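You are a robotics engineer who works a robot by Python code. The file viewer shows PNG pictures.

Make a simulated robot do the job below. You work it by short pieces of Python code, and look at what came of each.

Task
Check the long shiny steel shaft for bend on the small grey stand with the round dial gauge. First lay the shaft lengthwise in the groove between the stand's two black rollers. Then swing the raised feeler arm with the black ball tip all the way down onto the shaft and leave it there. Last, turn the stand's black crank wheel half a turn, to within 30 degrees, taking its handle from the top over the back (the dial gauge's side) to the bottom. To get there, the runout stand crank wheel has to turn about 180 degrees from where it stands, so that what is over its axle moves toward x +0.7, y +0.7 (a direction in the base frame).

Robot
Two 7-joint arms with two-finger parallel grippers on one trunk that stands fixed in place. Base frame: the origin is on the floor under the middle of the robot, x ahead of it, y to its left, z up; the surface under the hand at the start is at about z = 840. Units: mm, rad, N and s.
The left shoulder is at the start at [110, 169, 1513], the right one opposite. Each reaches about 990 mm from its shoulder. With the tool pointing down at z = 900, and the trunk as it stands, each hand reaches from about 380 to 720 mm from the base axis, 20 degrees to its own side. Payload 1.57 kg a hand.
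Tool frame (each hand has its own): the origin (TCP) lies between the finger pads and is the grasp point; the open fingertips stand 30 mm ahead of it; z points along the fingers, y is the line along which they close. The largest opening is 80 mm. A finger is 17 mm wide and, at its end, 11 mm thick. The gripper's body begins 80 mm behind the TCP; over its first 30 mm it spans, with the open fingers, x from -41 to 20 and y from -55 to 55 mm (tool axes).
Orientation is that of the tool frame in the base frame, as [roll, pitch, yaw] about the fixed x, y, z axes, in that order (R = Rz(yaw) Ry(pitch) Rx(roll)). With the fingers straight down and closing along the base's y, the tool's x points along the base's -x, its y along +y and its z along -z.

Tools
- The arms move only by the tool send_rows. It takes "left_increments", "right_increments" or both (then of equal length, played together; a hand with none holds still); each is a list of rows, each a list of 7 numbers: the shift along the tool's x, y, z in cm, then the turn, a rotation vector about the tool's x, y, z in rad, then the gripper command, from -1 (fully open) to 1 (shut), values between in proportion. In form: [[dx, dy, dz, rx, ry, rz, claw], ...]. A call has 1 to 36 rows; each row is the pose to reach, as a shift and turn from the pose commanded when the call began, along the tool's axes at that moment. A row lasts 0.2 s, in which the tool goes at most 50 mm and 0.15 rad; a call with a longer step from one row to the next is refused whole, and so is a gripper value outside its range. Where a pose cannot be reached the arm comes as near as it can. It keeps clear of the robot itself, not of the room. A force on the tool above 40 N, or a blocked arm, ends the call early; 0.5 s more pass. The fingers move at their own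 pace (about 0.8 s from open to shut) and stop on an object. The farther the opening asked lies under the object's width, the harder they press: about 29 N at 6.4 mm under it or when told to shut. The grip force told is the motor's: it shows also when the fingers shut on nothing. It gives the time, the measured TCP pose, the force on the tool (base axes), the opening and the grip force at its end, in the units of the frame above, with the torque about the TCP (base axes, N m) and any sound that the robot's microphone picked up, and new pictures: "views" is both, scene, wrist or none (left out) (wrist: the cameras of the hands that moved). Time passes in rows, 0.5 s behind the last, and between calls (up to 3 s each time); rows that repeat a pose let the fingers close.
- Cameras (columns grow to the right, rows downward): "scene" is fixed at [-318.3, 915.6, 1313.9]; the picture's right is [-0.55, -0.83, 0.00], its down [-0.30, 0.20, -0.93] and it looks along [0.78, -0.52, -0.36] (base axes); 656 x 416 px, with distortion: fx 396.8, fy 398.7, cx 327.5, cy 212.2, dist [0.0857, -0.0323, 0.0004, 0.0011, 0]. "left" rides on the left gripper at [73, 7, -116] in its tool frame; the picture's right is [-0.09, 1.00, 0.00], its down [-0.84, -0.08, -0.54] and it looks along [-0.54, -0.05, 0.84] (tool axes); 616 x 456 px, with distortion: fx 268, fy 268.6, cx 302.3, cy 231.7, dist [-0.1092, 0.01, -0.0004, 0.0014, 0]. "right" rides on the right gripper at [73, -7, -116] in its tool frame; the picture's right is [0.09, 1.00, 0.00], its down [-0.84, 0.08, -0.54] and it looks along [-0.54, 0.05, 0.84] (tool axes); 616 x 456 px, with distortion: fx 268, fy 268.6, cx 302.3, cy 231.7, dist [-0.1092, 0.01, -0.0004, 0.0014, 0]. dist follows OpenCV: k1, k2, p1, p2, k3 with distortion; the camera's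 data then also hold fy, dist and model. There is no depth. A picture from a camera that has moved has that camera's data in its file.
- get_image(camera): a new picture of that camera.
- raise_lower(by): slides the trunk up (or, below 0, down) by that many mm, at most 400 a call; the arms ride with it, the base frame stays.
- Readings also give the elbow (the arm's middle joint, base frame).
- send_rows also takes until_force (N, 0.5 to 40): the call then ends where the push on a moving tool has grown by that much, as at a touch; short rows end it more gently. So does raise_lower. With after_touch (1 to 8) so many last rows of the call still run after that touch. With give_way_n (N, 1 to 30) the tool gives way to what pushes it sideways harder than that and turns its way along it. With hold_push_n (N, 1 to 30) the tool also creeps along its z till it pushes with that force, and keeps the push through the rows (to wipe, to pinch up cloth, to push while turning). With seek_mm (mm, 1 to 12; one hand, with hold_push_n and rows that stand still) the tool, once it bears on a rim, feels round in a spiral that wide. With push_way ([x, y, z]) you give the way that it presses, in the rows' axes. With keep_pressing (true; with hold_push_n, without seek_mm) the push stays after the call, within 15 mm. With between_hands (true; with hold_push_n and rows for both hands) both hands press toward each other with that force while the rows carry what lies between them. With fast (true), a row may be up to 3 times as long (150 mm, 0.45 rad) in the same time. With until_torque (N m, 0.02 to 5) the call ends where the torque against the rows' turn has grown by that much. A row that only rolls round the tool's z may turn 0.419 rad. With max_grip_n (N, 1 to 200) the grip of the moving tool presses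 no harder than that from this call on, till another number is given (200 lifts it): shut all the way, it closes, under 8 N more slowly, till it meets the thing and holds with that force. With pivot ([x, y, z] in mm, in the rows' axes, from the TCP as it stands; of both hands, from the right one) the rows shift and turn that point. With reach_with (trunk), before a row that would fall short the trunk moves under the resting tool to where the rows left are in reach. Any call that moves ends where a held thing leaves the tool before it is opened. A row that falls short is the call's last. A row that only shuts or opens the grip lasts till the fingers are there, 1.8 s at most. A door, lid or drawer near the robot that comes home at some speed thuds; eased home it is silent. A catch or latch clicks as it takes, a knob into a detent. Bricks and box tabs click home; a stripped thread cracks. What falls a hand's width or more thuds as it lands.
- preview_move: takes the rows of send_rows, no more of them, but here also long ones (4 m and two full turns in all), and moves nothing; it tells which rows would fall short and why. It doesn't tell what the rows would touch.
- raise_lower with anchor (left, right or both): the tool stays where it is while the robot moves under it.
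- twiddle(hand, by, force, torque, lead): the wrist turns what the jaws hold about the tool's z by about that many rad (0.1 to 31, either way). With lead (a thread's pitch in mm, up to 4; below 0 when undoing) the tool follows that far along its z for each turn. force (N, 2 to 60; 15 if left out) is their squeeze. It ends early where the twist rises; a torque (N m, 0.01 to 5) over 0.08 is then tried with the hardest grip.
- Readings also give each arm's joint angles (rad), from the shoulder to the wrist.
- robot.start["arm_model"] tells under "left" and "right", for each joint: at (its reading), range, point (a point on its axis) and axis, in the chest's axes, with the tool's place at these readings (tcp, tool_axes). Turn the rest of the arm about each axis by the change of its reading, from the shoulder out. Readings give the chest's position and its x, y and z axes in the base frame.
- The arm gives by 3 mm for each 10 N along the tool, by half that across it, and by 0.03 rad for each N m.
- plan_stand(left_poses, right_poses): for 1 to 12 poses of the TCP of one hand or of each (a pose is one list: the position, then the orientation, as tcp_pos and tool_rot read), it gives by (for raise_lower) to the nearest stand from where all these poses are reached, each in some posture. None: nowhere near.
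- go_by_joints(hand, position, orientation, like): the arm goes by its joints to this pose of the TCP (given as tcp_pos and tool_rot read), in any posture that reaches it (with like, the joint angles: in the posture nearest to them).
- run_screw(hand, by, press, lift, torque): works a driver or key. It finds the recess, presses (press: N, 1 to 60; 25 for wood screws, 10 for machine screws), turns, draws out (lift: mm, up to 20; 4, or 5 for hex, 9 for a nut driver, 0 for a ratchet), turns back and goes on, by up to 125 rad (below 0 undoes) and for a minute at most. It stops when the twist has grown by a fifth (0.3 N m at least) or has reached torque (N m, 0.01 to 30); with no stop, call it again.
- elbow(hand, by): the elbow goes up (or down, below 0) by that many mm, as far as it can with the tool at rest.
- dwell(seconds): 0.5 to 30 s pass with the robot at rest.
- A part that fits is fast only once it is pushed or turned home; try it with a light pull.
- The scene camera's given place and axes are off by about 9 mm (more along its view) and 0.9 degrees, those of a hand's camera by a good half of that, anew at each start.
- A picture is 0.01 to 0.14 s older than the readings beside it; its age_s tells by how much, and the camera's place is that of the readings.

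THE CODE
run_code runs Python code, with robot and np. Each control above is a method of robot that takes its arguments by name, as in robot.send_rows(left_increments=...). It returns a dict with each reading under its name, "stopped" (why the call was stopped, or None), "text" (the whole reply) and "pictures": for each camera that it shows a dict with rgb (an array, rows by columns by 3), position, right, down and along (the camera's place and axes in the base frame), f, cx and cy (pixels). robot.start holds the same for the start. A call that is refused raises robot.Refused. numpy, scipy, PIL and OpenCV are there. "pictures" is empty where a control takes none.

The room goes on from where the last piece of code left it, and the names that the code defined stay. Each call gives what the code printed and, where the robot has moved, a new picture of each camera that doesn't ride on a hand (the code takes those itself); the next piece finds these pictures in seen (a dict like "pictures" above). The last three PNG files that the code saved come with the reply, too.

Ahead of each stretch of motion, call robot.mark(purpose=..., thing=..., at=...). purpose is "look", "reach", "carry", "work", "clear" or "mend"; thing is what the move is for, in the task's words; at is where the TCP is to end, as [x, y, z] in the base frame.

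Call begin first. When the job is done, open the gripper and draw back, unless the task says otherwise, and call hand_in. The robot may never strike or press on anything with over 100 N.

Request:
begin()

```text
The code runs in /workdir/runs/start0.
time_s: 0.0
left_tcp_pos: [622.7, 356.6, 1212.7]
left_tool_rot: [-3.139, 0.0, -3.141]
left_wrist_force: [-1.2, -1.0, 0.0]
left_wrist_torque: [0.02, -0.03, -0.01]
left_width: 80.1
left_gripper_force: 0.1
left_joint angles: [1.248, 0.632, -0.567, 0.063, 0.318, -0.649, -0.012]
left_elbow: [423.2, 350.4, 1449.5]
right_tcp_pos: [585.1, 103.2, 1243.3]
right_tool_rot: [3.141, -0.001, 3.141]
right_wrist_force: [-0.7, -0.5, 0.3]
right_wrist_torque: [0.02, -0.04, -0.02]
right_width: 80.2
right_gripper_force: 0.1
right_joint angles: [0.309, 0.635, -0.518, 0.082, 0.323, -0.682, 0.859]
right_elbow: [455.5, -43.5, 1464.3]
trunk travel left (down, up): [-827.0, 63.0]
chest position: [4.7, 3.5, 1429.3]
chest axes: [[1.0, 0.0, -0.0032], [0.0, 1.0, -0.0012], [0.0032, 0.0012, 1.0]]
at 0 s; pictures: scene
```

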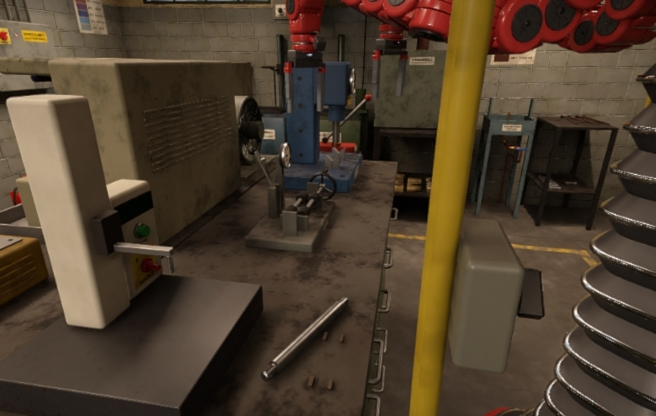

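```python
from PIL import Image
import cv2, json
print(robot.start.keys())
print(robot.start['arm_model'])
P={}
for c in ['scene','left','right']:
    r=robot.get_image(camera=c)
    p=r['pictures'][c]; P[c]=p
    print(c,{k:v for k,v in p.items() if k!='rgb'})
    Image.fromarray(p['rgb']).resize((p['rgb'].shape[1]*2,p['rgb'].shape[0]*2),Image.LANCZOS).save(c+'0.png')
```

```text
dict_keys(['stopped', 'text', 'time_s', 'left_tcp_pos', 'left_tool_rot', 'left_wrist_force', 'left_wrist_torque', 'left_width', 'left_gripper_force', 'left_joint angles', 'left_elbow', 'right_tcp_pos', 'right_tool_rot', 'right_wrist_force', 'right_wrist_torque', 'right_width', 'right_gripper_force', 'right_joint angles', 'right_elbow', 'trunk travel left (down, up)', 'chest position', 'chest axes', 'pictures', 'arm_model'])
{'left': {'at': [1.24704, 0.63233, -0.56776, 0.06336, 0.31782, -0.64856, -0.01187], 'range': [[-2.46091, 2.46091], [-0.41888, 0.64577], [-0.62832, 0.62832], [-0.29671, 0.64577], [-2.86234, 2.86234], [-0.68068, 0.68068], [-3.00197, 3.00197]], 'point': [[105.2, 167.6, 86.1], [134.0, 252.1, -62.5], [195.2, 337.5, -28.2], [418.5, 351.4, 24.1], [471.9, 352.1, 45.5], [613.1, 353.8, 4.8], [613.5, 353.9, -55.2]], 'axis': [[-0.0032, -0.0012, 1.0], [2.8441, -0.9544, 0.0079], [-0.2099, -0.61, 1.8931], [0.5099, -3.7923, -1.1655], [-0.9284, -0.0107, -0.3715], [0.0359, -2.9998, -0.0037], [-0.0055, -0.0013, 1.0]], 'slides': [False, False, False, False, False, False, False], 'tcp': [614.3, 354.1, -210.2], 'tool_axes': [[-1.0, 0.0, -0.0055], [0.0, 1.0, 0.0013], [0.0055, 0.0013, -1.0]]}, 'right': {'at': [0.30805, 0.63495, -0.51924, 0.08186, 0.32271, -0.68295, 0.85818], 'range': [[-2.46091, 2.46091], [-0.41888, 0.64577], [-0.62832, 0.62832], [-0.29671, 0.64577], [-2.86234, 2.86234], [-0.68068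, 0.68068], [-3.00197, 3.00197]], 'point': [[105.2, -171.1, 85.7], [190.6, -198.0, -62.5], [296.0, -201.6, -26.9], [450.5, -45.1, 38.2], [483.8, -6.5, 64.9], [576.3, 100.4, 34.3], [576.6, 100.5, -25.7]], 'axis': [[0.0032, 0.0012, -1.0], [-0.9097, -2.8587, -0.0062], [0.6309, -0.1967, -1.8877], [2.4831, -2.9235, 1.1346], [0.5781, 0.6711, 0.4641], [2.27, -1.9614, 0.0088], [0.0053, 0.0017, -1.0]], 'slides': [False, False, False, False, False, False, False], 'tcp': [577.4, 100.7, -180.7], 'tool_axes': [[-1.0, 0.0, -0.0053], [0.0, 1.0, 0.0017], [0.0053, 0.0017, -1.0]]}}
scene {'position': array([-318.3,  915.6, 1313.9]), 'right': array([-0.5542, -0.8324,  0.    ]), 'down': array([-0.3029,  0.2017, -0.9314]), 'along': array([ 0.7753, -0.5162, -0.3639]), 'f': 396.8, 'cx': 327.5, 'cy': 212.2, 'fy': 398.7, 'dist': array([ 0.0857, -0.0323,  0.0004,  0.0011,  0.    ]), 'model': 'radial', 'age_s': 0.119}
left {'position': array([ 548.4,  363.8, 1328.5]), 'right': array([ 0.0913,  0.9959, -0.0015]), 'down': array([ 0.8372, -0.0759,  0.5417]), 'along': array([ 0.5393, -0.0507, -0.8406]), 'f': 268.0, 'cx': 302.3, 'cy': 231.7, 'fy': 268.6, 'dist': array([-0.1092,  0.01  , -0.0004,  0.0014,  0.    ]), 'model': 'radial', 'age_s': 0.135}
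right {'position': array([ 512.3,   96.4, 1358.2]), 'right': array([-0.092 ,  0.9957, -0.0016]), 'down': array([0.8371, 0.0783, 0.5413]), 'along': array([ 0.5392,  0.0484, -0.8407]), 'f': 268.0, 'cx': 302.3, 'cy': 231.7, 'fy': 268.6, 'dist': array([-0.1092,  0.01  , -0.0004,  0.0014,  0.    ]), 'model': 'radial', 'age_s': 0.126}
at 0 s; pictures: scene0.png, left0.png, right0.png
```

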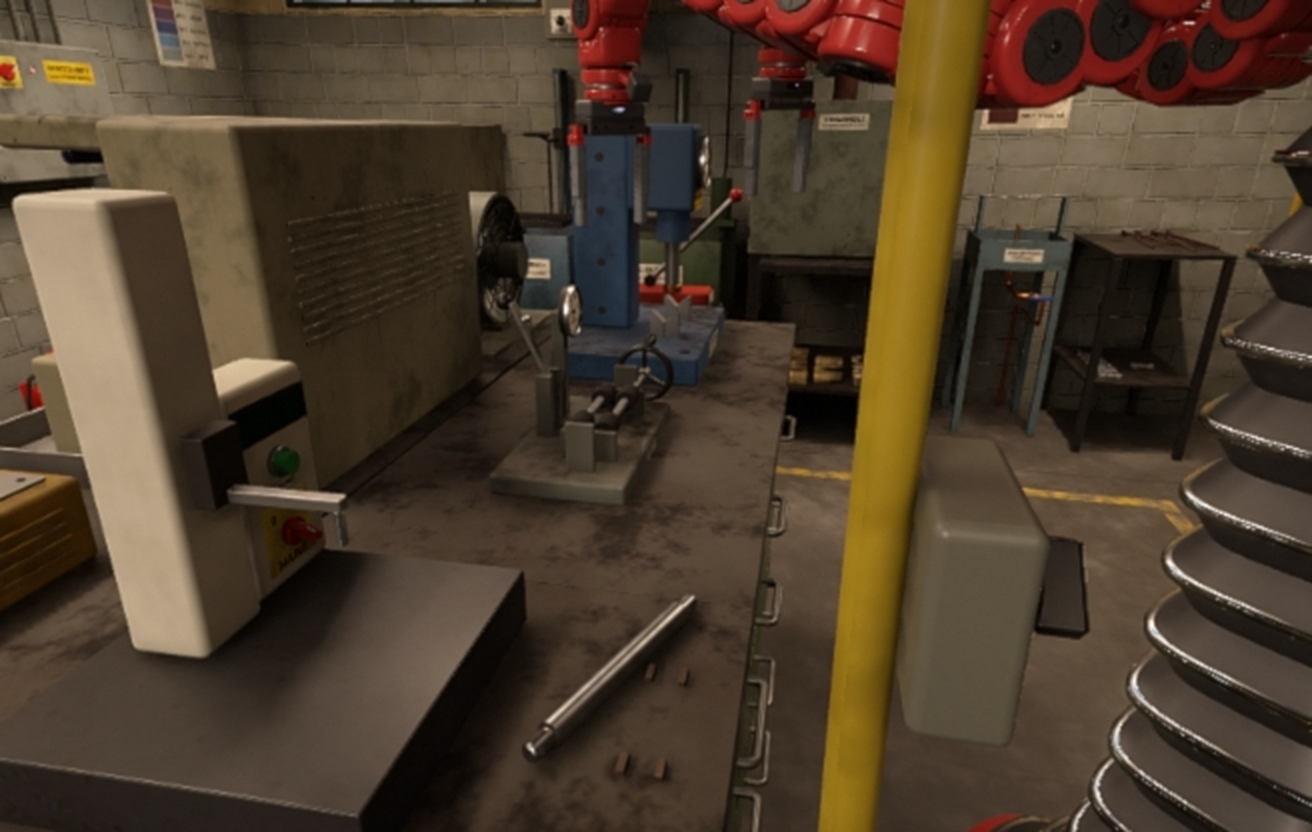

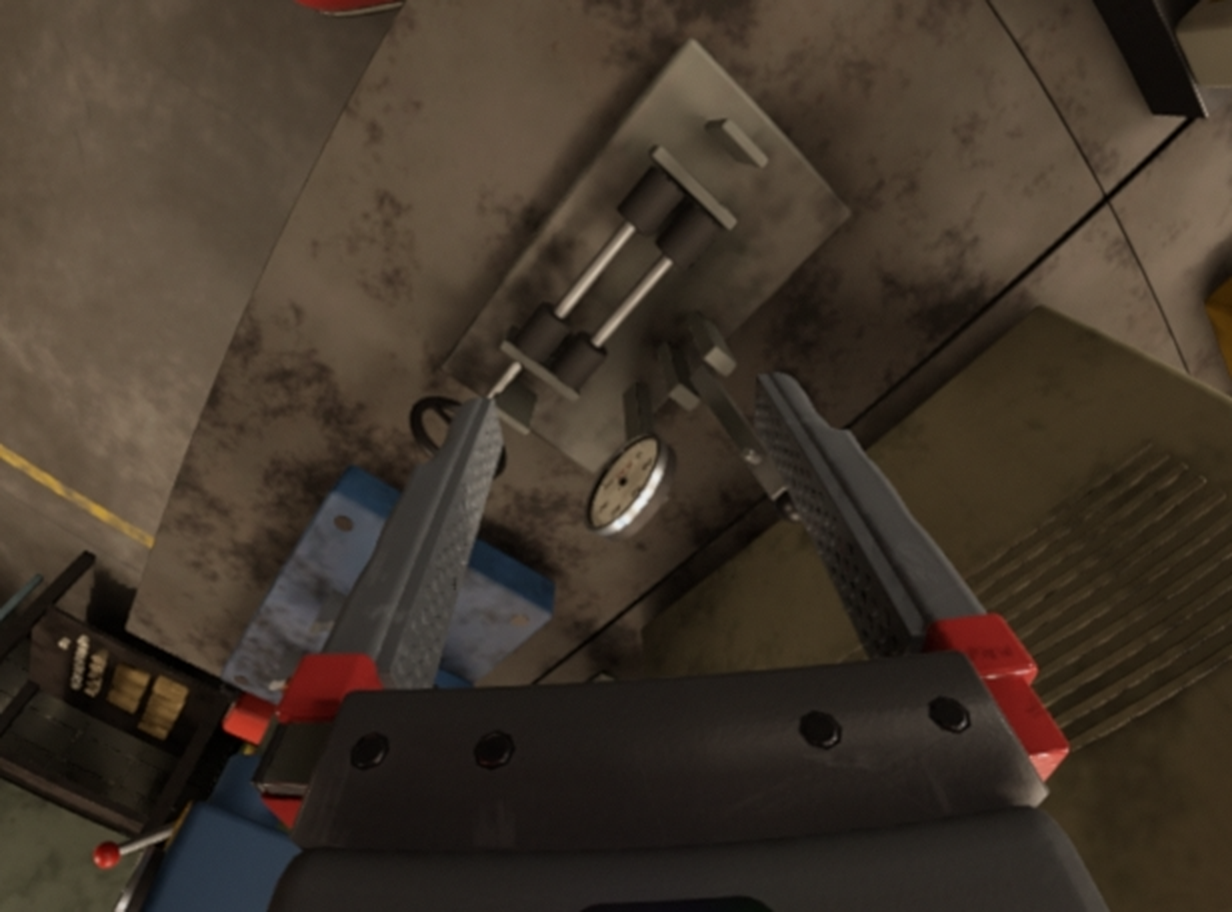

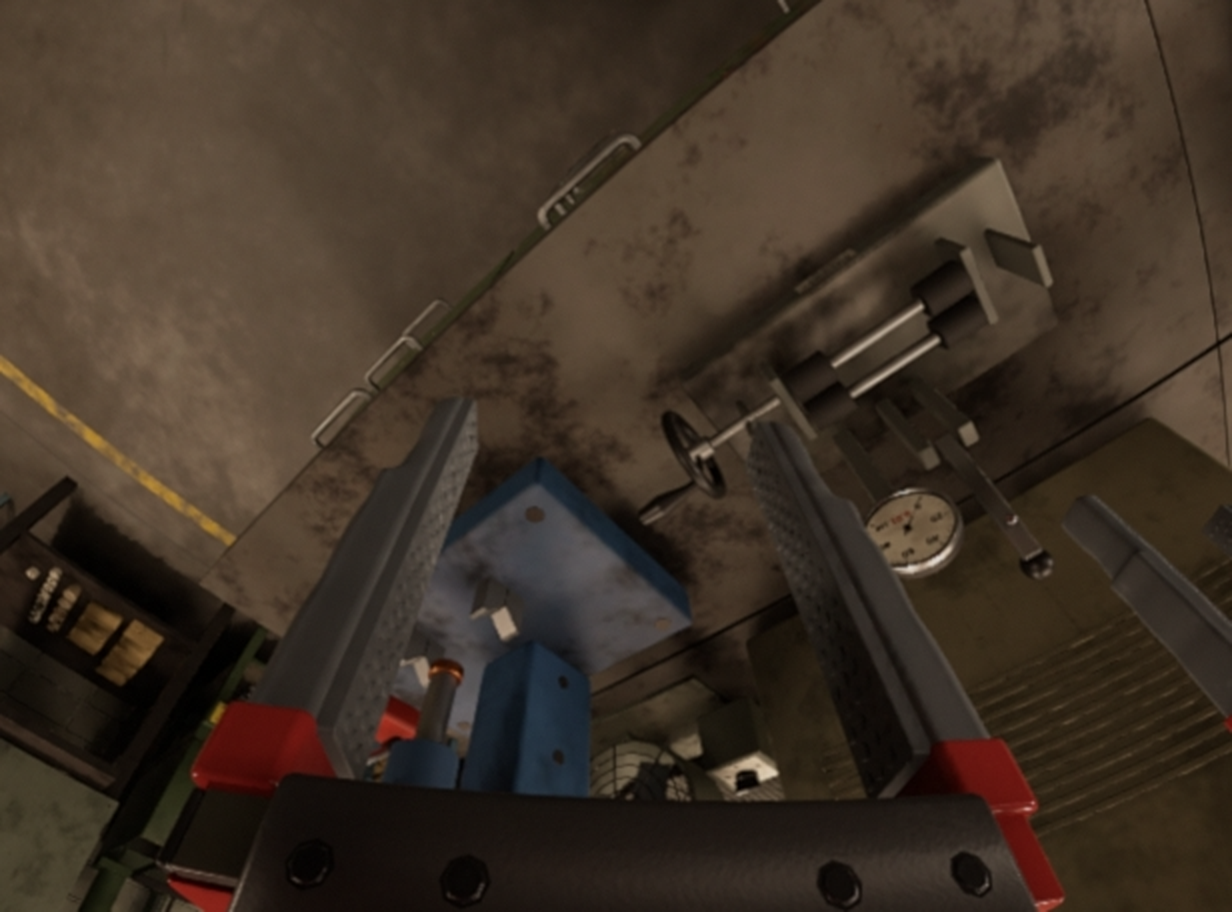

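```python
from scipy.spatial.transform import Rotation as Rot
def K(p): return np.array([[p['f'],0,p['cx']],[0,p.get('fy',p['f']),p['cy']],[0,0,1.]])
def Rc(p):
    M=np.stack([p['right'],p['down'],p['along']],1).astype(float)
    U,S,Vt=np.linalg.svd(M); return U@Vt
def ray(p,uv):
    n=cv2.undistortPointsIter(np.array([[uv]],float),K(p),np.array(p['dist'],float),None,None,(cv2.TERM_CRITERIA_COUNT|cv2.TERM_CRITERIA_EPS,100,1e-9))[0,0]
    d=Rc(p)@np.array([n[0],n[1],1.]); return np.array(p['position'],float),d/np.linalg.norm(d)
def onz(p,uv,z):
    o,d=ray(p,uv); return o+d*(z-o[2])/d[2]
def proj(p,X):
    X=np.atleast_2d(np.array(X,float)); Xc=(X-p['position'])@Rc(p)
    uv,_=cv2.projectPoints(Xc,np.zeros(3),np.zeros(3),K(p),np.array(p['dist'],float)); return uv[:,0]
def tri(obs):
    A=np.zeros((3,3));b=np.zeros(3)
    rs=[ray(p,uv) for p,uv in obs]
    for o,d in rs:
        M=np.eye(3)-np.outer(d,d);A+=M;b+=M@o
    X=np.linalg.solve(A,b)
    return X,[round(float(np.linalg.norm(np.cross(X-o,d))),1) for o,d in rs]
from PIL import ImageDraw
def crop(p,box,s,name,gamma=0.7,pts=None,grid=10):
    im=p['rgb'] if isinstance(p,dict) else p
    x0,y0,x1,y1=box
    a=(255*(im[y0:y1,x0:x1]/255.)**gamma).astype(np.uint8)
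    I=Image.fromarray(a).resize(((x1-x0)*s,(y1-y0)*s),Image.BICUBIC)
    D=ImageDraw.Draw(I)
    for x in range((x0//grid+1)*grid,x1,grid):
        X=(x-x0+0.5)*s; D.line([(X,0),(X,8)],fill=(0,255,255)); D.text((X-8,9),str(x),fill=(0,255,255))
    for y in range((y0//grid+1)*grid,y1,grid):
        Y=(y-y0+0.5)*s; D.line([(0,Y),(8,Y)],fill=(0,255,255)); D.text((10,Y-5),str(y),fill=(0,255,255))
    for x in range((x0//grid+1)*grid,x1,grid):
        for y in range((y0//grid+1)*grid,y1,grid):
            X=(x-x0+0.5)*s;Y=(y-y0+0.5)*s; D.point((X,Y),fill=(0,255,255))
    if pts is not None:
        for u,v in pts:
            X=(u-x0+0.5)*s;Y=(v-y0+0.5)*s; D.ellipse([X-2,Y-2,X+2,Y+2],outline=(255,0,0))
    I.save(name)
crop(P['scene'],(235,130,350,260),8,'a.png')
crop(P['left'],(195,10,435,280),4,'b.png',grid=20)
crop(P['right'],(310,70,540,300),5,'c.png',grid=20)
```

```text
at 0 s; pictures: a.png, b.png, c.png
```

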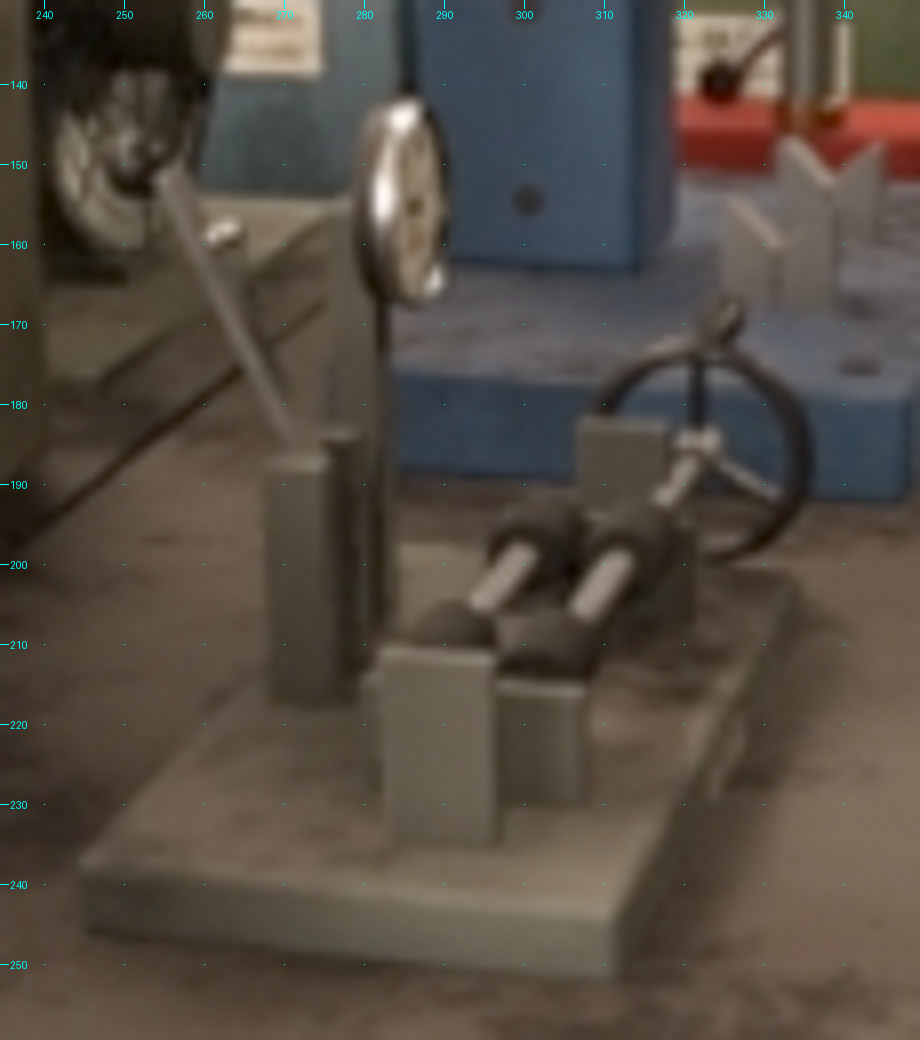

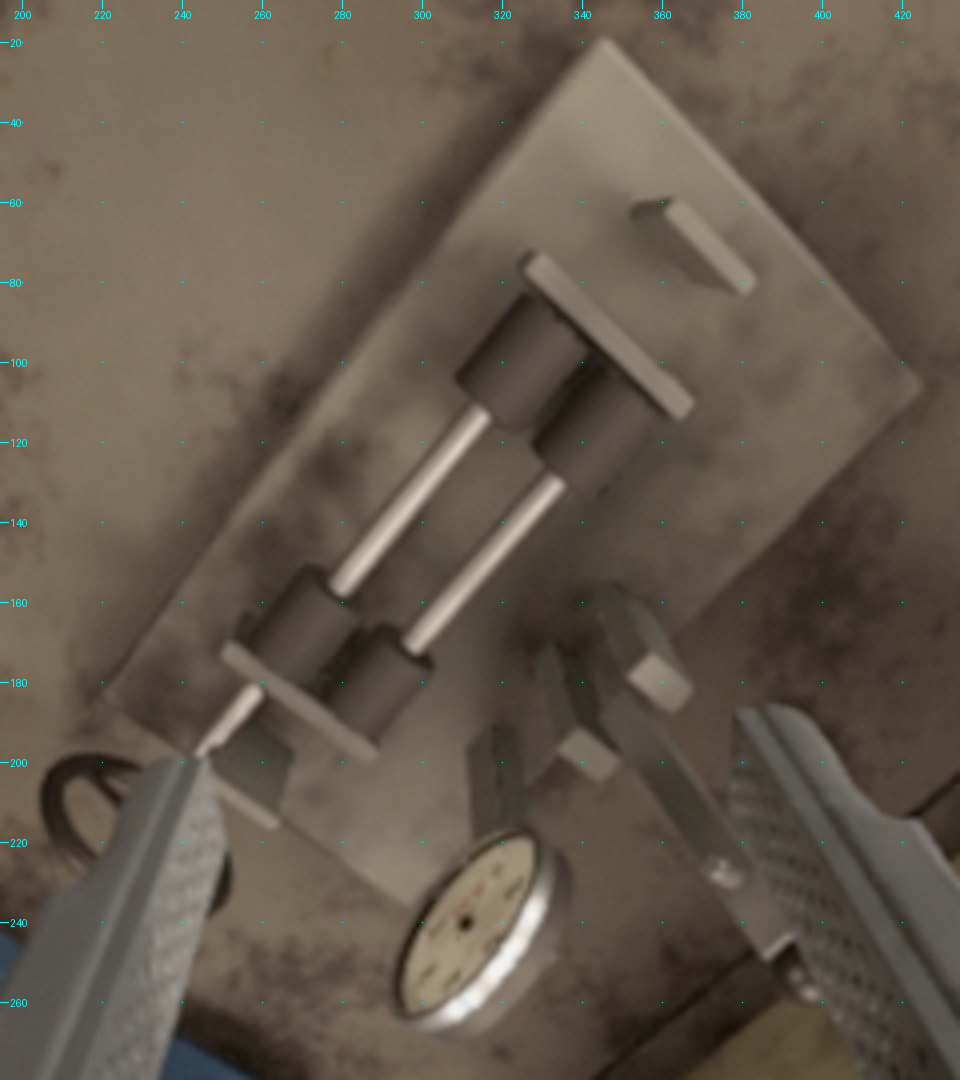

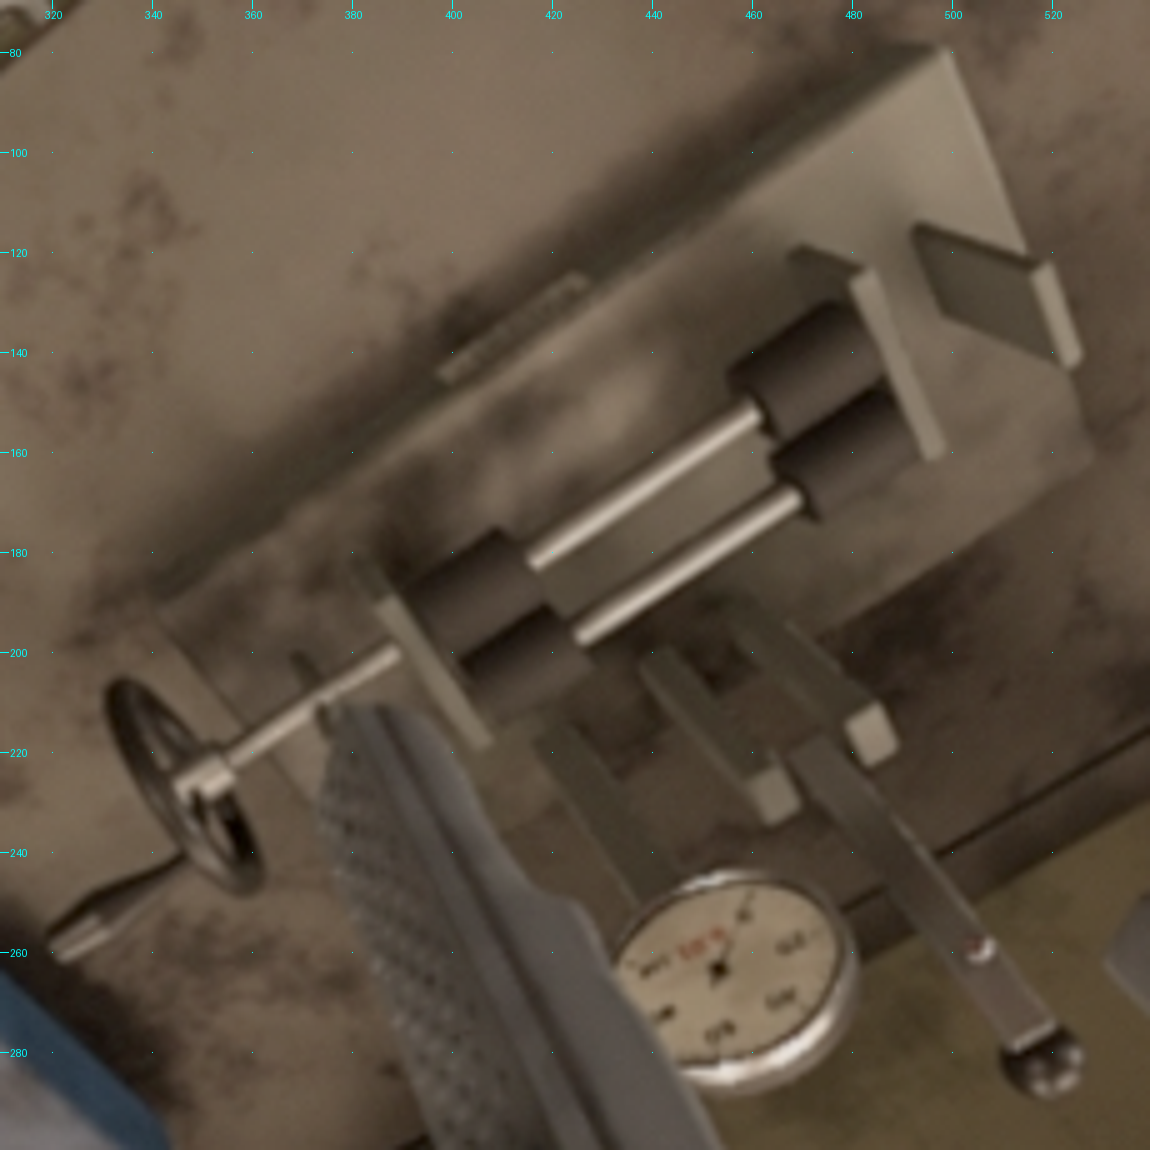

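```python
L,Rr,S=P['left'],P['right'],P['scene']
np.set_printoptions(precision=2,suppress=True,linewidth=150)
pts={
'A':[(L,(345.5,19)),(Rr,(498,79.5)),(S,(311,243.5))],
'B':[(L,(425,105)),(Rr,(528.5,161)),(S,(244.5,237))],
'C':[(L,(220,183)),(Rr,(341,191)),(S,(333.5,201))],
'stop1a':[(L,(363.5,59)),(Rr,(519.5,121.5)),(S,(296.5,212))],
'stop1b':[(L,(383.5,79)),(Rr,(526,141)),(S,(282.3,211.3))],
'dial':[(L,(311,240)),(Rr,(453.3,263.3)),(S,(286.5,155))],
'ball':[(L,(394.5,252.5)),(Rr,(518,281.5)),(S,(251.8,149.3))],
'stud':[(L,(375.5,228)),(Rr,(505.5,259)),(S,(262.5,158.7))],
'post1':[(L,(359.5,180)),(Rr,(484,216.3)),(S,(271.5,186.8))],
'post2':[(L,(341.5,198)),(Rr,(464.5,228.3)),(S,(275.5,184))],
'axF1':[(L,(315.3,112)),(Rr,(461,152))],
'axF2':[(L,(279,157.5)),(Rr,(416,182))],
'axB1':[(L,(334,129.5)),(Rr,(469.3,169))],
'axB2':[(L,(297,172)),(Rr,(425.3,197))],
'br1a':[(L,(327.3,74)),(Rr,(482,124))],
'br1b':[(L,(366.3,112.3)),(Rr,(496.5,160.5))],
'br2a':[(L,(251,171.3)),(Rr,(386,189.5))],
'br2b':[(L,(288,198)),(Rr,(406.5,218.7))],
'hub':[(Rr,(350,225.5)),(S,(322,185))],
'htip':[(Rr,(320.5,259)),(S,(325.5,169))],
}
T={}
for k,o in pts.items():
    X,e=tri(o); T[k]=X
    s=f'{k} {X} {e}'
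    if len(o)==3: 
        X2,e2=tri(o[:2]); s+=f'  LR {X2} {e2} sceneproj {proj(S,X2)[0]-o[2][1]}'
    print(s)
crop(P['scene'],(250,280,370,400),8,'a.png')
for uv in [(265,376),(346,300)]:
    print(onz(S,uv,850))
```

```text
A [487.56 432.3  860.82] [3.0, 3.0, 1.6]  LR [488.64 430.19 867.73] [2.4, 2.4] sceneproj [ 0.   -3.16]
B [617.53 561.7  863.37] [3.2, 3.7, 1.7]  LR [615.45 552.73 877.98] [1.4, 1.4] sceneproj [ 2.86 -6.1 ]
C [727.27 193.06 859.13] [2.7, 1.1, 1.9]  LR [724.32 192.8  866.05] [0.3, 0.3] sceneproj [ 1.03 -1.99]
stop1a [543.12 443.56 934.6 ] [3.4, 4.2, 3.4]  LR [543.86 440.44 944.25] [2.4, 2.4] sceneproj [-0.16 -4.63]
stop1b [570.01 471.03 934.02] [2.8, 4.3, 3.2]  LR [569.86 465.91 946.01] [1.3, 1.3] sceneproj [ 0.81 -5.55]
dial [ 751.44  357.07 1035.79] [1.2, 4.9, 3.8]  LR [ 749.11  356.39 1041.7 ] [2.4, 2.4] sceneproj [-0.25 -2.84]
ball [ 760.02  462.98 1064.16] [2.9, 4.8, 3.0]  LR [ 753.14  456.43 1074.39] [1.7, 1.7] sceneproj [ 2.69 -4.4 ]
stud [ 736.41  442.67 1038.85] [2.4, 4.3, 3.4]  LR [ 731.28  437.77 1048.82] [0.6, 0.6] sceneproj [ 1.71 -4.38]
post1 [702.66 435.09 960.19] [1.9, 3.7, 2.7]  LR [699.44 431.37 969.82] [0.7, 0.7] sceneproj [ 1.06 -3.91]
post2 [730.78 408.74 957.81] [2.1, 4.9, 3.7]  LR [726.52 405.26 969.16] [1.2, 1.2] sceneproj [ 0.88 -4.54]
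axF1 [609.11 376.3  918.32] [0.5, 0.5]
axF2 [672.51 315.   914.96] [0.1, 0.1]
axB1 [635.67 401.99 920.84] [0.5, 0.5]
axB2 [698.38 340.86 917.03] [0.0, 0.0]
br1a [559.83 396.21 917.18] [1.4, 1.4]
br1b [615.08 450.04 917.45] [0.9, 0.9]
br2a [693.15 265.58 910.78] [0.9, 0.9]
br2b [746.6  320.41 913.52] [2.0, 2.0]
hub [775.74 212.77 907.1 ] [2.9, 2.9]
htip [835.78 159.52 942.23] [3.7, 3.7]
[144.33 724.48 850.  ]
[239.61 498.67 850.  ]
at 0 s; pictures: a.png
```

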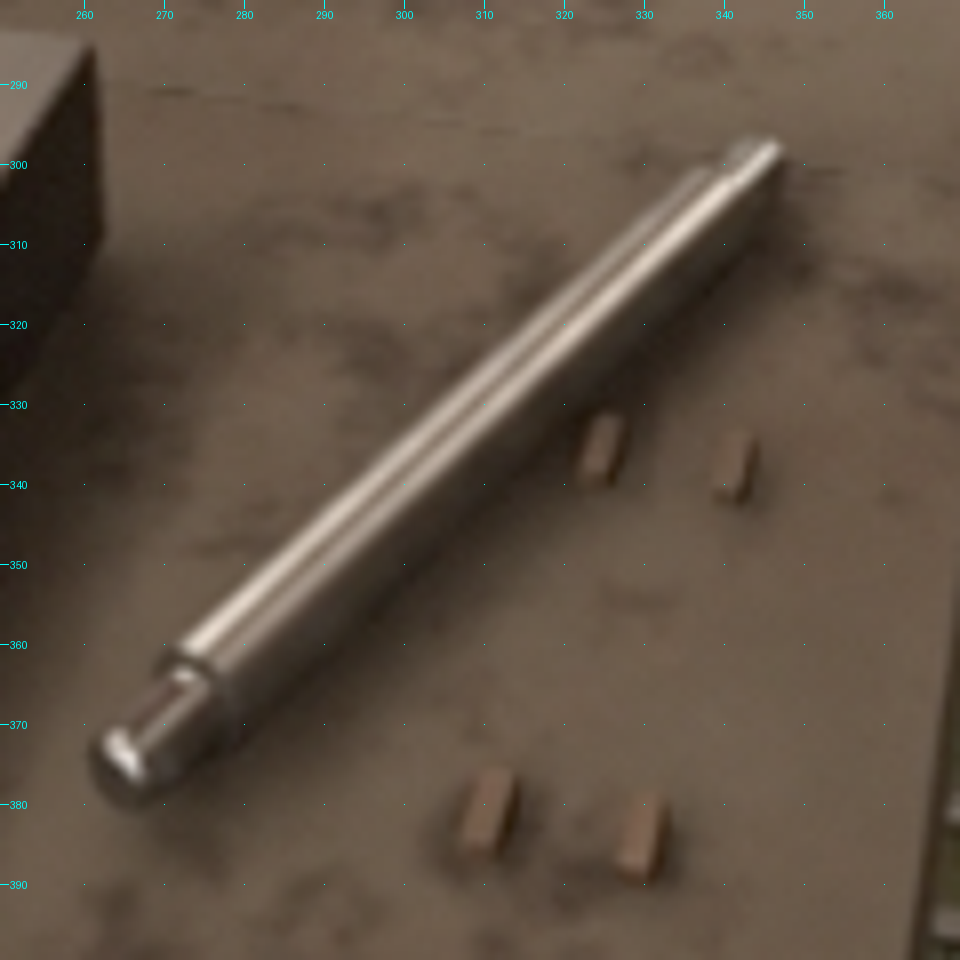

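```python
def Rdown(deg):  # tool x at heading deg, fingers down
    a=np.radians(deg); x=np.array([np.cos(a),np.sin(a),0]); z=np.array([0,0,-1.]); return np.stack([x,np.cross(z,x),z],1)
def rpy(R): return Rot.from_matrix(R).as_euler('xyz')
def pose(p,R): return [float(v) for v in list(p)+list(rpy(R))]
u=np.array([1,-1,0])/2**.5; w=np.array([1,1,0])/2**.5; ez=np.array([0,0,1.]); O=np.array([655,359,0.])
def st(a,b,z): return O+a*u+b*w+z*ez
lp=[pose([192,612,872],Rdown(113)),pose(st(0,0,950),Rdown(135)),pose(st(0,148,1080),Rdown(225)),pose(st(0,-41,965),Rdown(225))]
for i,q in enumerate(lp): print(i,robot.plan_stand(left_poses=[q])['text'])
print(robot.plan_stand(left_poses=lp)['text'])
for hd in (135,-45):
    rp=[pose(st(240,-18,960),Rdown(hd)),pose(st(240,20,922),Rdown(hd)),pose(st(240,-18,885),Rdown(hd))]
    print(hd,'R',robot.plan_stand(right_poses=rp)['text'])
    print(hd,'L',robot.plan_stand(left_poses=rp)['text'])
for k,o in {'bluecorner':[(L,(168,246)),(Rr,(268,238)),(S,(348.5,179.5))],'blue2':[(L,(276,307)),(Rr,(345,311))]}.items():
    X,e=tri(o); print(k,X,e,(X-O)@u,(X-O)@w)
for k,X in T.items(): print(k,round((X-O)@u,1),round((X-O)@w,1),round(X[2],1))
crop(S,(380,0,656,416),3,'a.png',gamma=0.6,grid=40)
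for uv in [(452,5),(495,5),(410,410),(438,410)]:
    o,d=ray(S,uv); print(np.degrees(np.arctan2(d[1],d[0])))
```

```text
0 by: 0.0
1 by: -200.0
2 by: None
3 by: -100.0
by: None
135 R by: None
135 L by: None
-45 R by: None
-45 L by: None
bluecorner [841.7   50.45 882.28] [2.7, 1.7, 2.3] 350.18881357049537 -86.16025840838437
blue2 [1038.65  254.83  893.17] [2.6, 2.6] 344.93688351407536 197.6207392232848
A -170.2 -66.6 860.8
B -169.8 116.8 863.4
C 168.4 -66.2 859.1
stop1a -138.9 -19.3 934.6
stop1b -139.3 19.1 934.0
dial 69.6 66.8 1035.8
ball 0.7 147.8 1064.2
stud -1.6 116.7 1038.9
post1 -20.1 87.5 960.2
post2 18.4 88.8 957.8
axF1 -44.7 -20.2 918.3
axF2 43.5 -18.7 915.0
axB1 -44.1 16.7 920.8
axB2 43.5 17.8 917.0
br1a -93.6 -41.0 917.2
br1b -92.6 36.1 917.4
br2a 93.0 -39.1 910.8
br2b 92.1 37.5 913.5
hub 188.8 -18.0 907.1
htip 268.9 -13.2 942.2
-48.96107347982082
-53.8018769122774
-48.71659483247969
-53.43073136129295
at 0 s; pictures: scene, a.png
```

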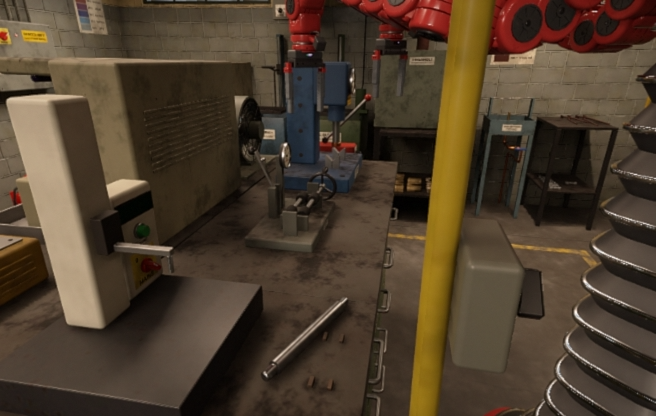

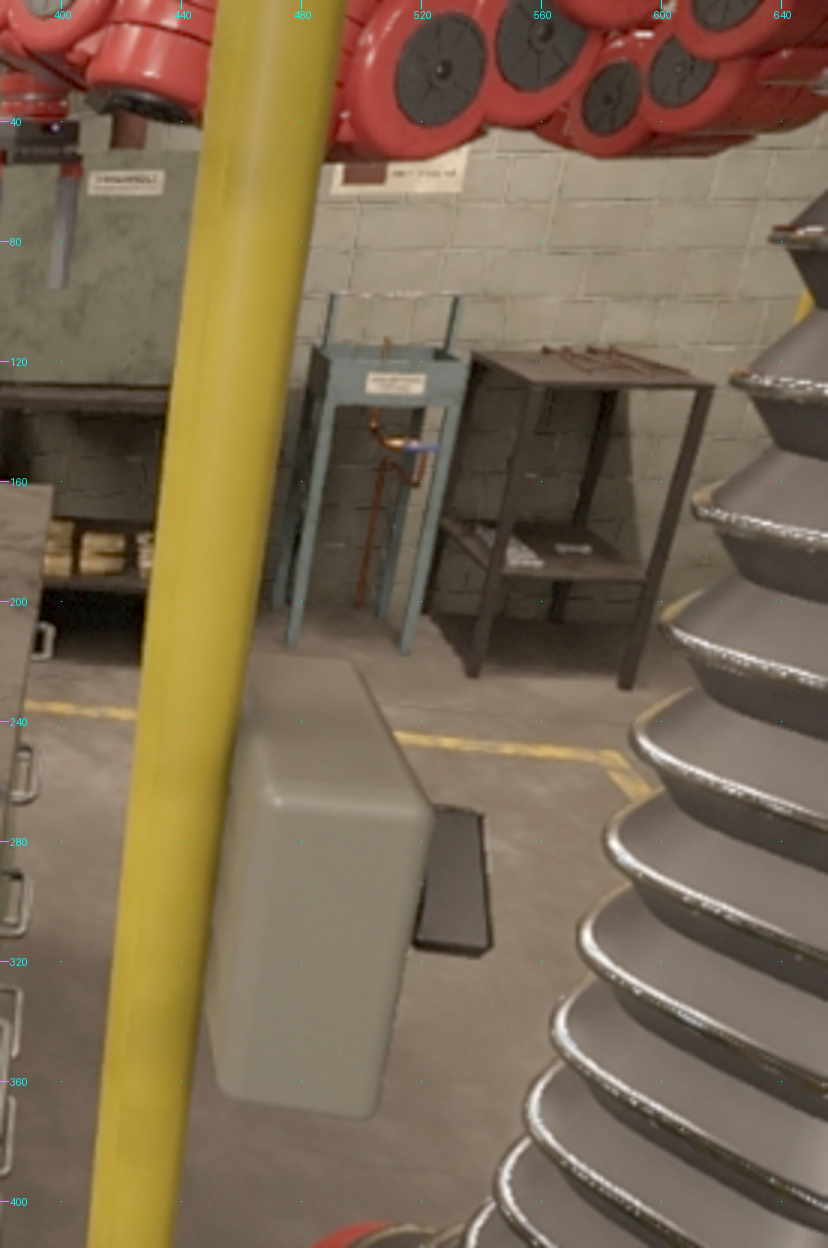

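```python
from scipy.optimize import least_squares
AM=robot.start['arm_model']; CH0=np.array(robot.start['chest position']); CA=np.array(robot.start['chest axes']).T
def fk(h,q,dz=0):
    m=AM[h]; R=np.eye(3); t=np.zeros(3); pts=[]
    for i in range(7):
        p=np.array(m['point'][i]); pts.append(R@p+t)
        Ri=Rot.from_rotvec(np.array(m['axis'][i])*(q[i]-m['at'][i])).as_matrix()
        t=t+R@(p-Ri@p); R=R@Ri
    tcp=R@np.array(m['tcp'])+t; Rt=R@np.array(m['tool_axes']).T
    c=CH0+[0,0,dz]
    return CA@tcp+c, CA@Rt, np.array(pts)@CA.T+c
print(fk('left',robot.start['left_joint angles']))
def ik(h,p,R,dz,q0=None,reg=2.0):
    m=AM[h]; lo,hi=np.array(m['range']).T
    q0=np.clip(np.array(m['at'] if q0 is None else q0),lo+1e-3,hi-1e-3)
    sc=np.linalg.norm(m['axis'],axis=1)
    def f(q):
        a,b,_=fk(h,q,dz); return np.r_[a-p,300*Rot.from_matrix(b@R.T).as_rotvec(),reg*(q-q0)*sc]
    s=least_squares(f,q0,bounds=(lo,hi)); return s.x,np.linalg.norm(s.fun[:6])
def tilt(R,toward,deg):
    t=np.array(toward,float); ax=np.cross([0,0,-1.],t); ax/=np.linalg.norm(ax); return Rot.from_rotvec(ax*np.radians(deg)).as_matrix()@R
for dz in (-100,-200,-250,-300):
    print('dz',dz)
    for n,h,p,R in [('grasp','left',[192,612,868],Rdown(113)),('place','left',st(0,0,950),Rdown(135)),('over','left',st(0,0,1020),Rdown(135)),
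        ('ball25','left',st(0,140,1080),tilt(Rdown(225),w,25)),('ball40','left',st(0,138,1075),tilt(Rdown(225),w,40)),('balld40','left',st(0,-50,962),tilt(Rdown(225),w,40)),
        ('crL20','left',st(240,-25,960),tilt(Rdown(135),w,20)),('crLu20','left',st(240,-25,960),tilt(Rdown(135),u,20)),('crR30','right',st(240,-25,960),tilt(Rdown(135),w,30)),('crR30m','right',st(240,12,920),tilt(Rdown(135),w,30)),('crR30b','right',st(240,-25,885),tilt(Rdown(135),w,30)),('crR45m','right',st(240,10,918),tilt(Rdown(135),w,45))]:
        q,e=ik(h,np.array(p),R,dz); print(' ',n,round(e,1),q,fk(h,q,dz)[2][[2,3,5]].round(0).tolist())
```

```text
(array([ 617.56,  358.25, 1216.39]), array([[-1., -0., -0.],
       [-0.,  1., -0.],
       [ 0., -0., -1.]]), array([[ 110.18,  171.2 , 1514.86],
       [ 138.42,  255.55, 1366.07],
       [ 199.66,  341.08, 1399.97],
       [ 423.08,  355.64, 1451.56],
       [ 476.57,  356.54, 1472.72],
       [ 617.59,  358.52, 1431.39],
       [ 617.65,  358.46, 1371.39]]))
dz -100
  grasp 0.1 [ 2.27  0.46 -0.63 -0.13 -0.23 -0.34 -2.06] [[10.0, 339.0, 1245.0], [130.0, 535.0, 1252.0], [192.0, 612.0, 1083.0]]
  place 0.0 [ 0.95  0.46 -0.42  0.05 -0.14 -0.55 -0.91] [[247.0, 311.0, 1247.0], [476.0, 336.0, 1240.0], [655.0, 359.0, 1165.0]]
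  over 0.0 [ 1.02  0.52 -0.47  0.06 -0.01 -0.6  -0.88] [[239.0, 321.0, 1265.0], [467.0, 342.0, 1285.0], [655.0, 359.0, 1235.0]]
  ball25 0.2 [ 0.62  0.51 -0.17  0.13 -0.22 -0.55  0.45] [[287.0, 259.0, 1262.0], [508.0, 322.0, 1276.0], [689.0, 394.0, 1275.0]]
  ball40 0.0 [ 1.03  0.49 -0.53  0.08 -0.57 -0.45  0.77] [[236.0, 323.0, 1256.0], [466.0, 317.0, 1267.0], [655.0, 359.0, 1240.0]]
  balld40 25.9 [ 0.72  0.55 -0.63 -0.3  -1.18 -0.21  2.39] [[277.0, 277.0, 1273.0], [472.0, 160.0, 1300.0], [552.0, 223.0, 1132.0]]
  crL20 29.5 [ 0.07  0.44 -0.1   0.13 -0.32 -0.52 -0.71] [[303.0, 154.0, 1239.0], [528.0, 123.0, 1203.0], [720.0, 124.0, 1164.0]]
  crLu20 29.1 [ 0.25  0.44 -0.06  0.13  0.24 -0.52 -0.88] [[303.0, 188.0, 1239.0], [528.0, 217.0, 1201.0], [720.0, 219.0, 1164.0]]
  crR30 59.2 [-0.25  0.42 -0.06  0.15  0.17 -0.43  1.15] [[289.0, -92.0, 1233.0], [499.0, -10.0, 1191.0], [667.0, 72.0, 1149.0]]
  crR30m 98.4 [-0.27  0.4  -0.06  0.15  0.14 -0.39  1.16] [[285.0, -89.0, 1227.0], [490.0, -3.0, 1171.0], [654.0, 82.0, 1117.0]]
  crR30b 78.4 [-0.25  0.38 -0.06  0.15  0.16 -0.38  1.12] [[284.0, -94.0, 1221.0], [487.0, -14.0, 1150.0], [649.0, 67.0, 1086.0]]
  crR45m 74.9 [-0.24  0.38 -0.06  0.15  0.29 -0.31  1.05] [[285.0, -96.0, 1220.0], [489.0, -21.0, 1149.0], [649.0, 67.0, 1086.0]]
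dz -200
  grasp 0.7 [ 2.21  0.65 -0.62 -0.18  0.41 -0.34 -2.39] [[22.0, 340.0, 1204.0], [158.0, 519.0, 1251.0], [192.0, 612.0, 1083.0]]
  place 0.0 [ 1.03  0.54 -0.47  0.06  0.05 -0.62 -0.87] [[236.0, 323.0, 1172.0], [463.0, 343.0, 1201.0], [655.0, 359.0, 1165.0]]
  over 0.0 [ 1.02  0.59 -0.44  0.08  0.18 -0.68 -0.86] [[237.0, 319.0, 1188.0], [460.0, 345.0, 1239.0], [655.0, 359.0, 1235.0]]
  ball25 7.9 [ 0.53  0.57 -0.1   0.13 -0.17 -0.61  0.38] [[293.0, 243.0, 1181.0], [505.0, 315.0, 1234.0], [681.0, 391.0, 1272.0]]
  ball40 0.0 [ 1.02  0.58 -0.49  0.1  -0.32 -0.51  0.71] [[237.0, 320.0, 1185.0], [463.0, 323.0, 1230.0], [655.0, 359.0, 1240.0]]
  balld40 34.1 [ 0.67  0.65 -0.62 -0.3  -0.77 -0.17  2.04] [[277.0, 263.0, 1204.0], [460.0, 133.0, 1252.0], [547.0, 222.0, 1101.0]]
  crL20 20.8 [ 0.08  0.5  -0.11  0.13 -0.29 -0.58 -0.75] [[307.0, 155.0, 1158.0], [534.0, 123.0, 1164.0], [730.0, 122.0, 1160.0]]
  crLu20 20.8 [ 0.24  0.5  -0.06  0.13  0.27 -0.59 -0.83] [[307.0, 188.0, 1158.0], [534.0, 219.0, 1162.0], [730.0, 221.0, 1160.0]]
  crR30 47.2 [-0.25  0.48 -0.06  0.15  0.18 -0.48  1.19] [[293.0, -91.0, 1152.0], [507.0, -8.0, 1149.0], [679.0, 76.0, 1140.0]]
  crR30m 80.1 [-0.27  0.45 -0.06  0.15  0.16 -0.44  1.2 ] [[290.0, -87.0, 1144.0], [500.0, 1.0, 1124.0], [671.0, 87.0, 1101.0]]
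  crR30b 54.7 [-0.25  0.43 -0.06  0.15  0.17 -0.44  1.16] [[290.0, -92.0, 1138.0], [501.0, -9.0, 1105.0], [671.0, 74.0, 1071.0]]
  crR45m 50.1 [-0.24  0.43 -0.05  0.14  0.29 -0.37  1.11] [[291.0, -94.0, 1137.0], [504.0, -17.0, 1104.0], [671.0, 73.0, 1071.0]]
dz -250
  grasp 13.5 [ 1.39  0.65  0.05 -0.28 -0.05 -0.27 -2.62] [[174.0, 351.0, 1154.0], [186.0, 556.0, 1256.0], [193.0, 618.0, 1071.0]]
  place 0.0 [ 1.03  0.58 -0.45  0.08  0.14 -0.66 -0.86] [[236.0, 321.0, 1134.0], [460.0, 345.0, 1178.0], [655.0, 359.0, 1165.0]]
  over 0.1 [ 0.92  0.65 -0.35  0.05  0.26 -0.68 -0.91] [[249.0, 302.0, 1154.0], [461.0, 335.0, 1237.0], [655.0, 359.0, 1235.0]]
  ball25 17.8 [ 0.53  0.6  -0.1   0.13 -0.15 -0.63  0.37] [[292.0, 242.0, 1140.0], [498.0, 313.0, 1212.0], [670.0, 387.0, 1268.0]]
  ball40 0.0 [ 0.96  0.62 -0.43  0.11 -0.23 -0.55  0.65] [[244.0, 310.0, 1146.0], [465.0, 322.0, 1208.0], [655.0, 359.0, 1240.0]]
  balld40 35.7 [-0.82  0.65  0.63 -0.02 -0.69 -0.33  0.48] [[216.0, 13.0, 1154.0], [415.0, 120.0, 1200.0], [562.0, 220.0, 1119.0]]
  crL20 22.2 [ 0.08  0.53 -0.11  0.13 -0.28 -0.61 -0.77] [[307.0, 156.0, 1118.0], [533.0, 124.0, 1144.0], [728.0, 122.0, 1158.0]]
  crLu20 22.3 [ 0.24  0.53 -0.05  0.13  0.29 -0.61 -0.8 ] [[307.0, 188.0, 1118.0], [533.0, 219.0, 1143.0], [728.0, 221.0, 1158.0]]
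  crR30 47.0 [-0.25  0.51 -0.06  0.14  0.19 -0.51  1.21] [[293.0, -90.0, 1111.0], [507.0, -9.0, 1129.0], [679.0, 76.0, 1136.0]]
  crR30m 76.6 [-0.28  0.48 -0.06  0.15  0.17 -0.47  1.21] [[291.0, -87.0, 1103.0], [503.0, 1.0, 1103.0], [674.0, 89.0, 1095.0]]
  crR30b 48.7 [-0.25  0.46 -0.06  0.15  0.18 -0.47  1.18] [[292.0, -91.0, 1097.0], [505.0, -9.0, 1084.0], [677.0, 76.0, 1067.0]]
  crR45m 43.7 [-0.24  0.46 -0.05  0.14  0.3  -0.4   1.14] [[293.0, -93.0, 1097.0], [508.0, -15.0, 1083.0], [677.0, 74.0, 1066.0]]
dz -300
  grasp 55.1 [ 2.34  0.65 -0.63 -0.02  0.39 -0.57 -2.26] [[1.0, 327.0, 1104.0], [116.0, 521.0, 1150.0], [201.0, 677.0, 1068.0]]
  place 0.1 [ 0.97  0.62 -0.4   0.07  0.24 -0.68 -0.88] [[243.0, 311.0, 1098.0], [460.0, 341.0, 1167.0], [655.0, 359.0, 1165.0]]
  over 30.0 [ 0.17  0.65  0.14  0.04 -0.12 -0.68 -1.27] [[301.0, 173.0, 1104.0], [485.0, 267.0, 1203.0], [658.0, 358.0, 1209.0]]
  ball25 31.0 [ 0.54  0.63 -0.09  0.13 -0.13 -0.65  0.36] [[289.0, 241.0, 1099.0], [489.0, 310.0, 1189.0], [657.0, 381.0, 1260.0]]
  ball40 0.0 [ 0.84  0.64 -0.34  0.12 -0.18 -0.58  0.56] [[259.0, 291.0, 1103.0], [472.0, 316.0, 1185.0], [655.0, 359.0, 1240.0]]
  balld40 102.7 [ 1.05  0.65 -0.63  0.09 -0.17 -0.61  0.98] [[230.0, 319.0, 1104.0], [448.0, 263.0, 1150.0], [642.0, 241.0, 1155.0]]
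  crL20 27.2 [ 0.08  0.56 -0.11  0.13 -0.27 -0.64 -0.78] [[306.0, 156.0, 1078.0], [529.0, 125.0, 1124.0], [722.0, 123.0, 1156.0]]
  crLu20 27.4 [ 0.24  0.56 -0.05  0.13  0.31 -0.64 -0.78] [[306.0, 187.0, 1077.0], [529.0, 220.0, 1123.0], [722.0, 220.0, 1155.0]]
  crR30 50.4 [-0.26  0.54 -0.05  0.14  0.2  -0.54  1.23] [[293.0, -90.0, 1071.0], [505.0, -10.0, 1108.0], [676.0, 75.0, 1131.0]]
  crR30m 76.6 [-0.28  0.51 -0.06  0.15  0.18 -0.5   1.23] [[292.0, -86.0, 1062.0], [503.0, 0.0, 1081.0], [674.0, 88.0, 1089.0]]
  crR30b 46.6 [-0.25  0.49 -0.06  0.15  0.19 -0.5   1.2 ] [[293.0, -91.0, 1057.0], [507.0, -8.0, 1064.0], [680.0, 76.0, 1063.0]]
  crR45m 41.3 [-0.24  0.49 -0.05  0.14  0.3  -0.42  1.17] [[294.0, -92.0, 1056.0], [509.0, -15.0, 1063.0], [680.0, 75.0, 1062.0]]
at 0 s; pictures: none, as the robot has not moved
```

```python
def Rof(r,h): return Rot.from_euler('xyz',r[h+'_tool_rot']).as_matrix()
def Pof(r,h): return np.array(r[h+'_tcp_pos'],float)
r0=robot.start
CAMt={h:Rof(r0,h).T@(P[h]['position']-Pof(r0,h)) for h in('left','right')}
CAMR={h:Rof(r0,h).T@Rc(P[h]) for h in('left','right')}
def vcam(h,p,R):
    c=dict(P[h]); c['position']=np.array(p)+R@CAMt[h]; M=R@CAMR[h]; c['right'],c['down'],c['along']=M.T; return c
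for p,hd in [([330,535,1080],120),([300,550,1060],113),([380,500,1100],125)]:
    c=vcam('left',p,Rdown(hd)); print(p,hd,'shaft',proj(c,[[144,724,850],[240,499,850]]).round(0).tolist())
    for D in (400,500,600,700):
        print('  ',D,proj(c,[[-318+.627*D,916-.779*D,z] for z in (0,400,700,900)]).round(0).tolist())
    q,e=ik('left',np.array(p),Rdown(hd),0); print(e,q,fk('left',q)[2][[2,3,5]].round(0).tolist())
print('plate',onz(S,(262.5,309),840),onz(S,(261,285),895),'col',onz(S,(102,328),895))
for uv in [(470,267),(524,270),(505,370),(454,365),(497,220),(540,270),(543,316)]:
    o,d=ray(S,uv); print(uv,np.degrees(np.arctan2(d[1],d[0])).round(1),(d[2]/np.hypot(*d[:2])).round(3))
```

```text
[330, 535, 1080] 120 shaft [[210.0, -115.0], [225.0, 129.0]]
   400 [[214.0, 24.0], [169.0, 5.0], [91.0, -23.0], [-88.0, -113.0]]
   500 [[223.0, 52.0], [184.0, 46.0], [116.0, 39.0], [14.0, 35.0]]
   600 [[232.0, 78.0], [198.0, 85.0], [142.0, 98.0], [58.0, 122.0]]
   700 [[240.0, 103.0], [212.0, 121.0], [167.0, 151.0], [102.0, 196.0]]
2.1088412689071205 [ 1.52  0.65 -0.37 -0.3   0.39 -0.23 -2.16] [[150.0, 358.0, 1404.0], [313.0, 499.0, 1485.0], [331.0, 536.0, 1294.0]]
[300, 550, 1060] 113 shaft [[200.0, -83.0], [244.0, 161.0]]
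   400 [[214.0, 43.0], [169.0, 33.0], [91.0, 20.0], [-38.0, 1.0]]
   500 [[226.0, 69.0], [188.0, 72.0], [123.0, 78.0], [24.0, 95.0]]
   600 [[237.0, 94.0], [207.0, 108.0], [156.0, 133.0], [79.0, 174.0]]
   700 [[248.0, 117.0], [224.0, 142.0], [185.0, 181.0], [131.0, 240.0]]
0.2783791819443209 [ 1.83  0.65 -0.56 -0.25  0.46 -0.27 -2.24] [[93.0, 361.0, 1404.0], [270.0, 495.0, 1460.0], [300.0, 550.0, 1275.0]]
[380, 500, 1100] 125 shaft [[205.0, -187.0], [203.0, 74.0]]
   400 [[212.0, 1.0], [166.0, -29.0], [87.0, -78.0], [-580.0, -748.0]]
   500 [[219.0, 29.0], [177.0, 13.0], [106.0, -12.0], [-13.0, -53.0]]
   600 [[225.0, 57.0], [188.0, 54.0], [126.0, 50.0], [34.0, 51.0]]
   700 [[232.0, 83.0], [199.0, 92.0], [147.0, 108.0], [71.0, 134.0]]
15.193706024165177 [ 1.25  0.65 -0.26 -0.3   0.27 -0.25 -1.92] [[198.0, 340.0, 1404.0], [363.0, 472.0, 1495.0], [389.0, 511.0, 1305.0]]
plate [319.89 648.19 840.  ] [320.29 647.92 895.  ] col [347.37 916.67 895.  ]
(470, 267) -55.6 -0.516
(524, 270) -62.5 -0.494
(505, 370) -62.5 -0.801
(454, 365) -55.1 -0.836
(497, 220) -58.1 -0.376
(540, 270) -64.4 -0.484
(543, 316) -65.9 -0.605
at 0 s; pictures: none, as the robot has not moved
```

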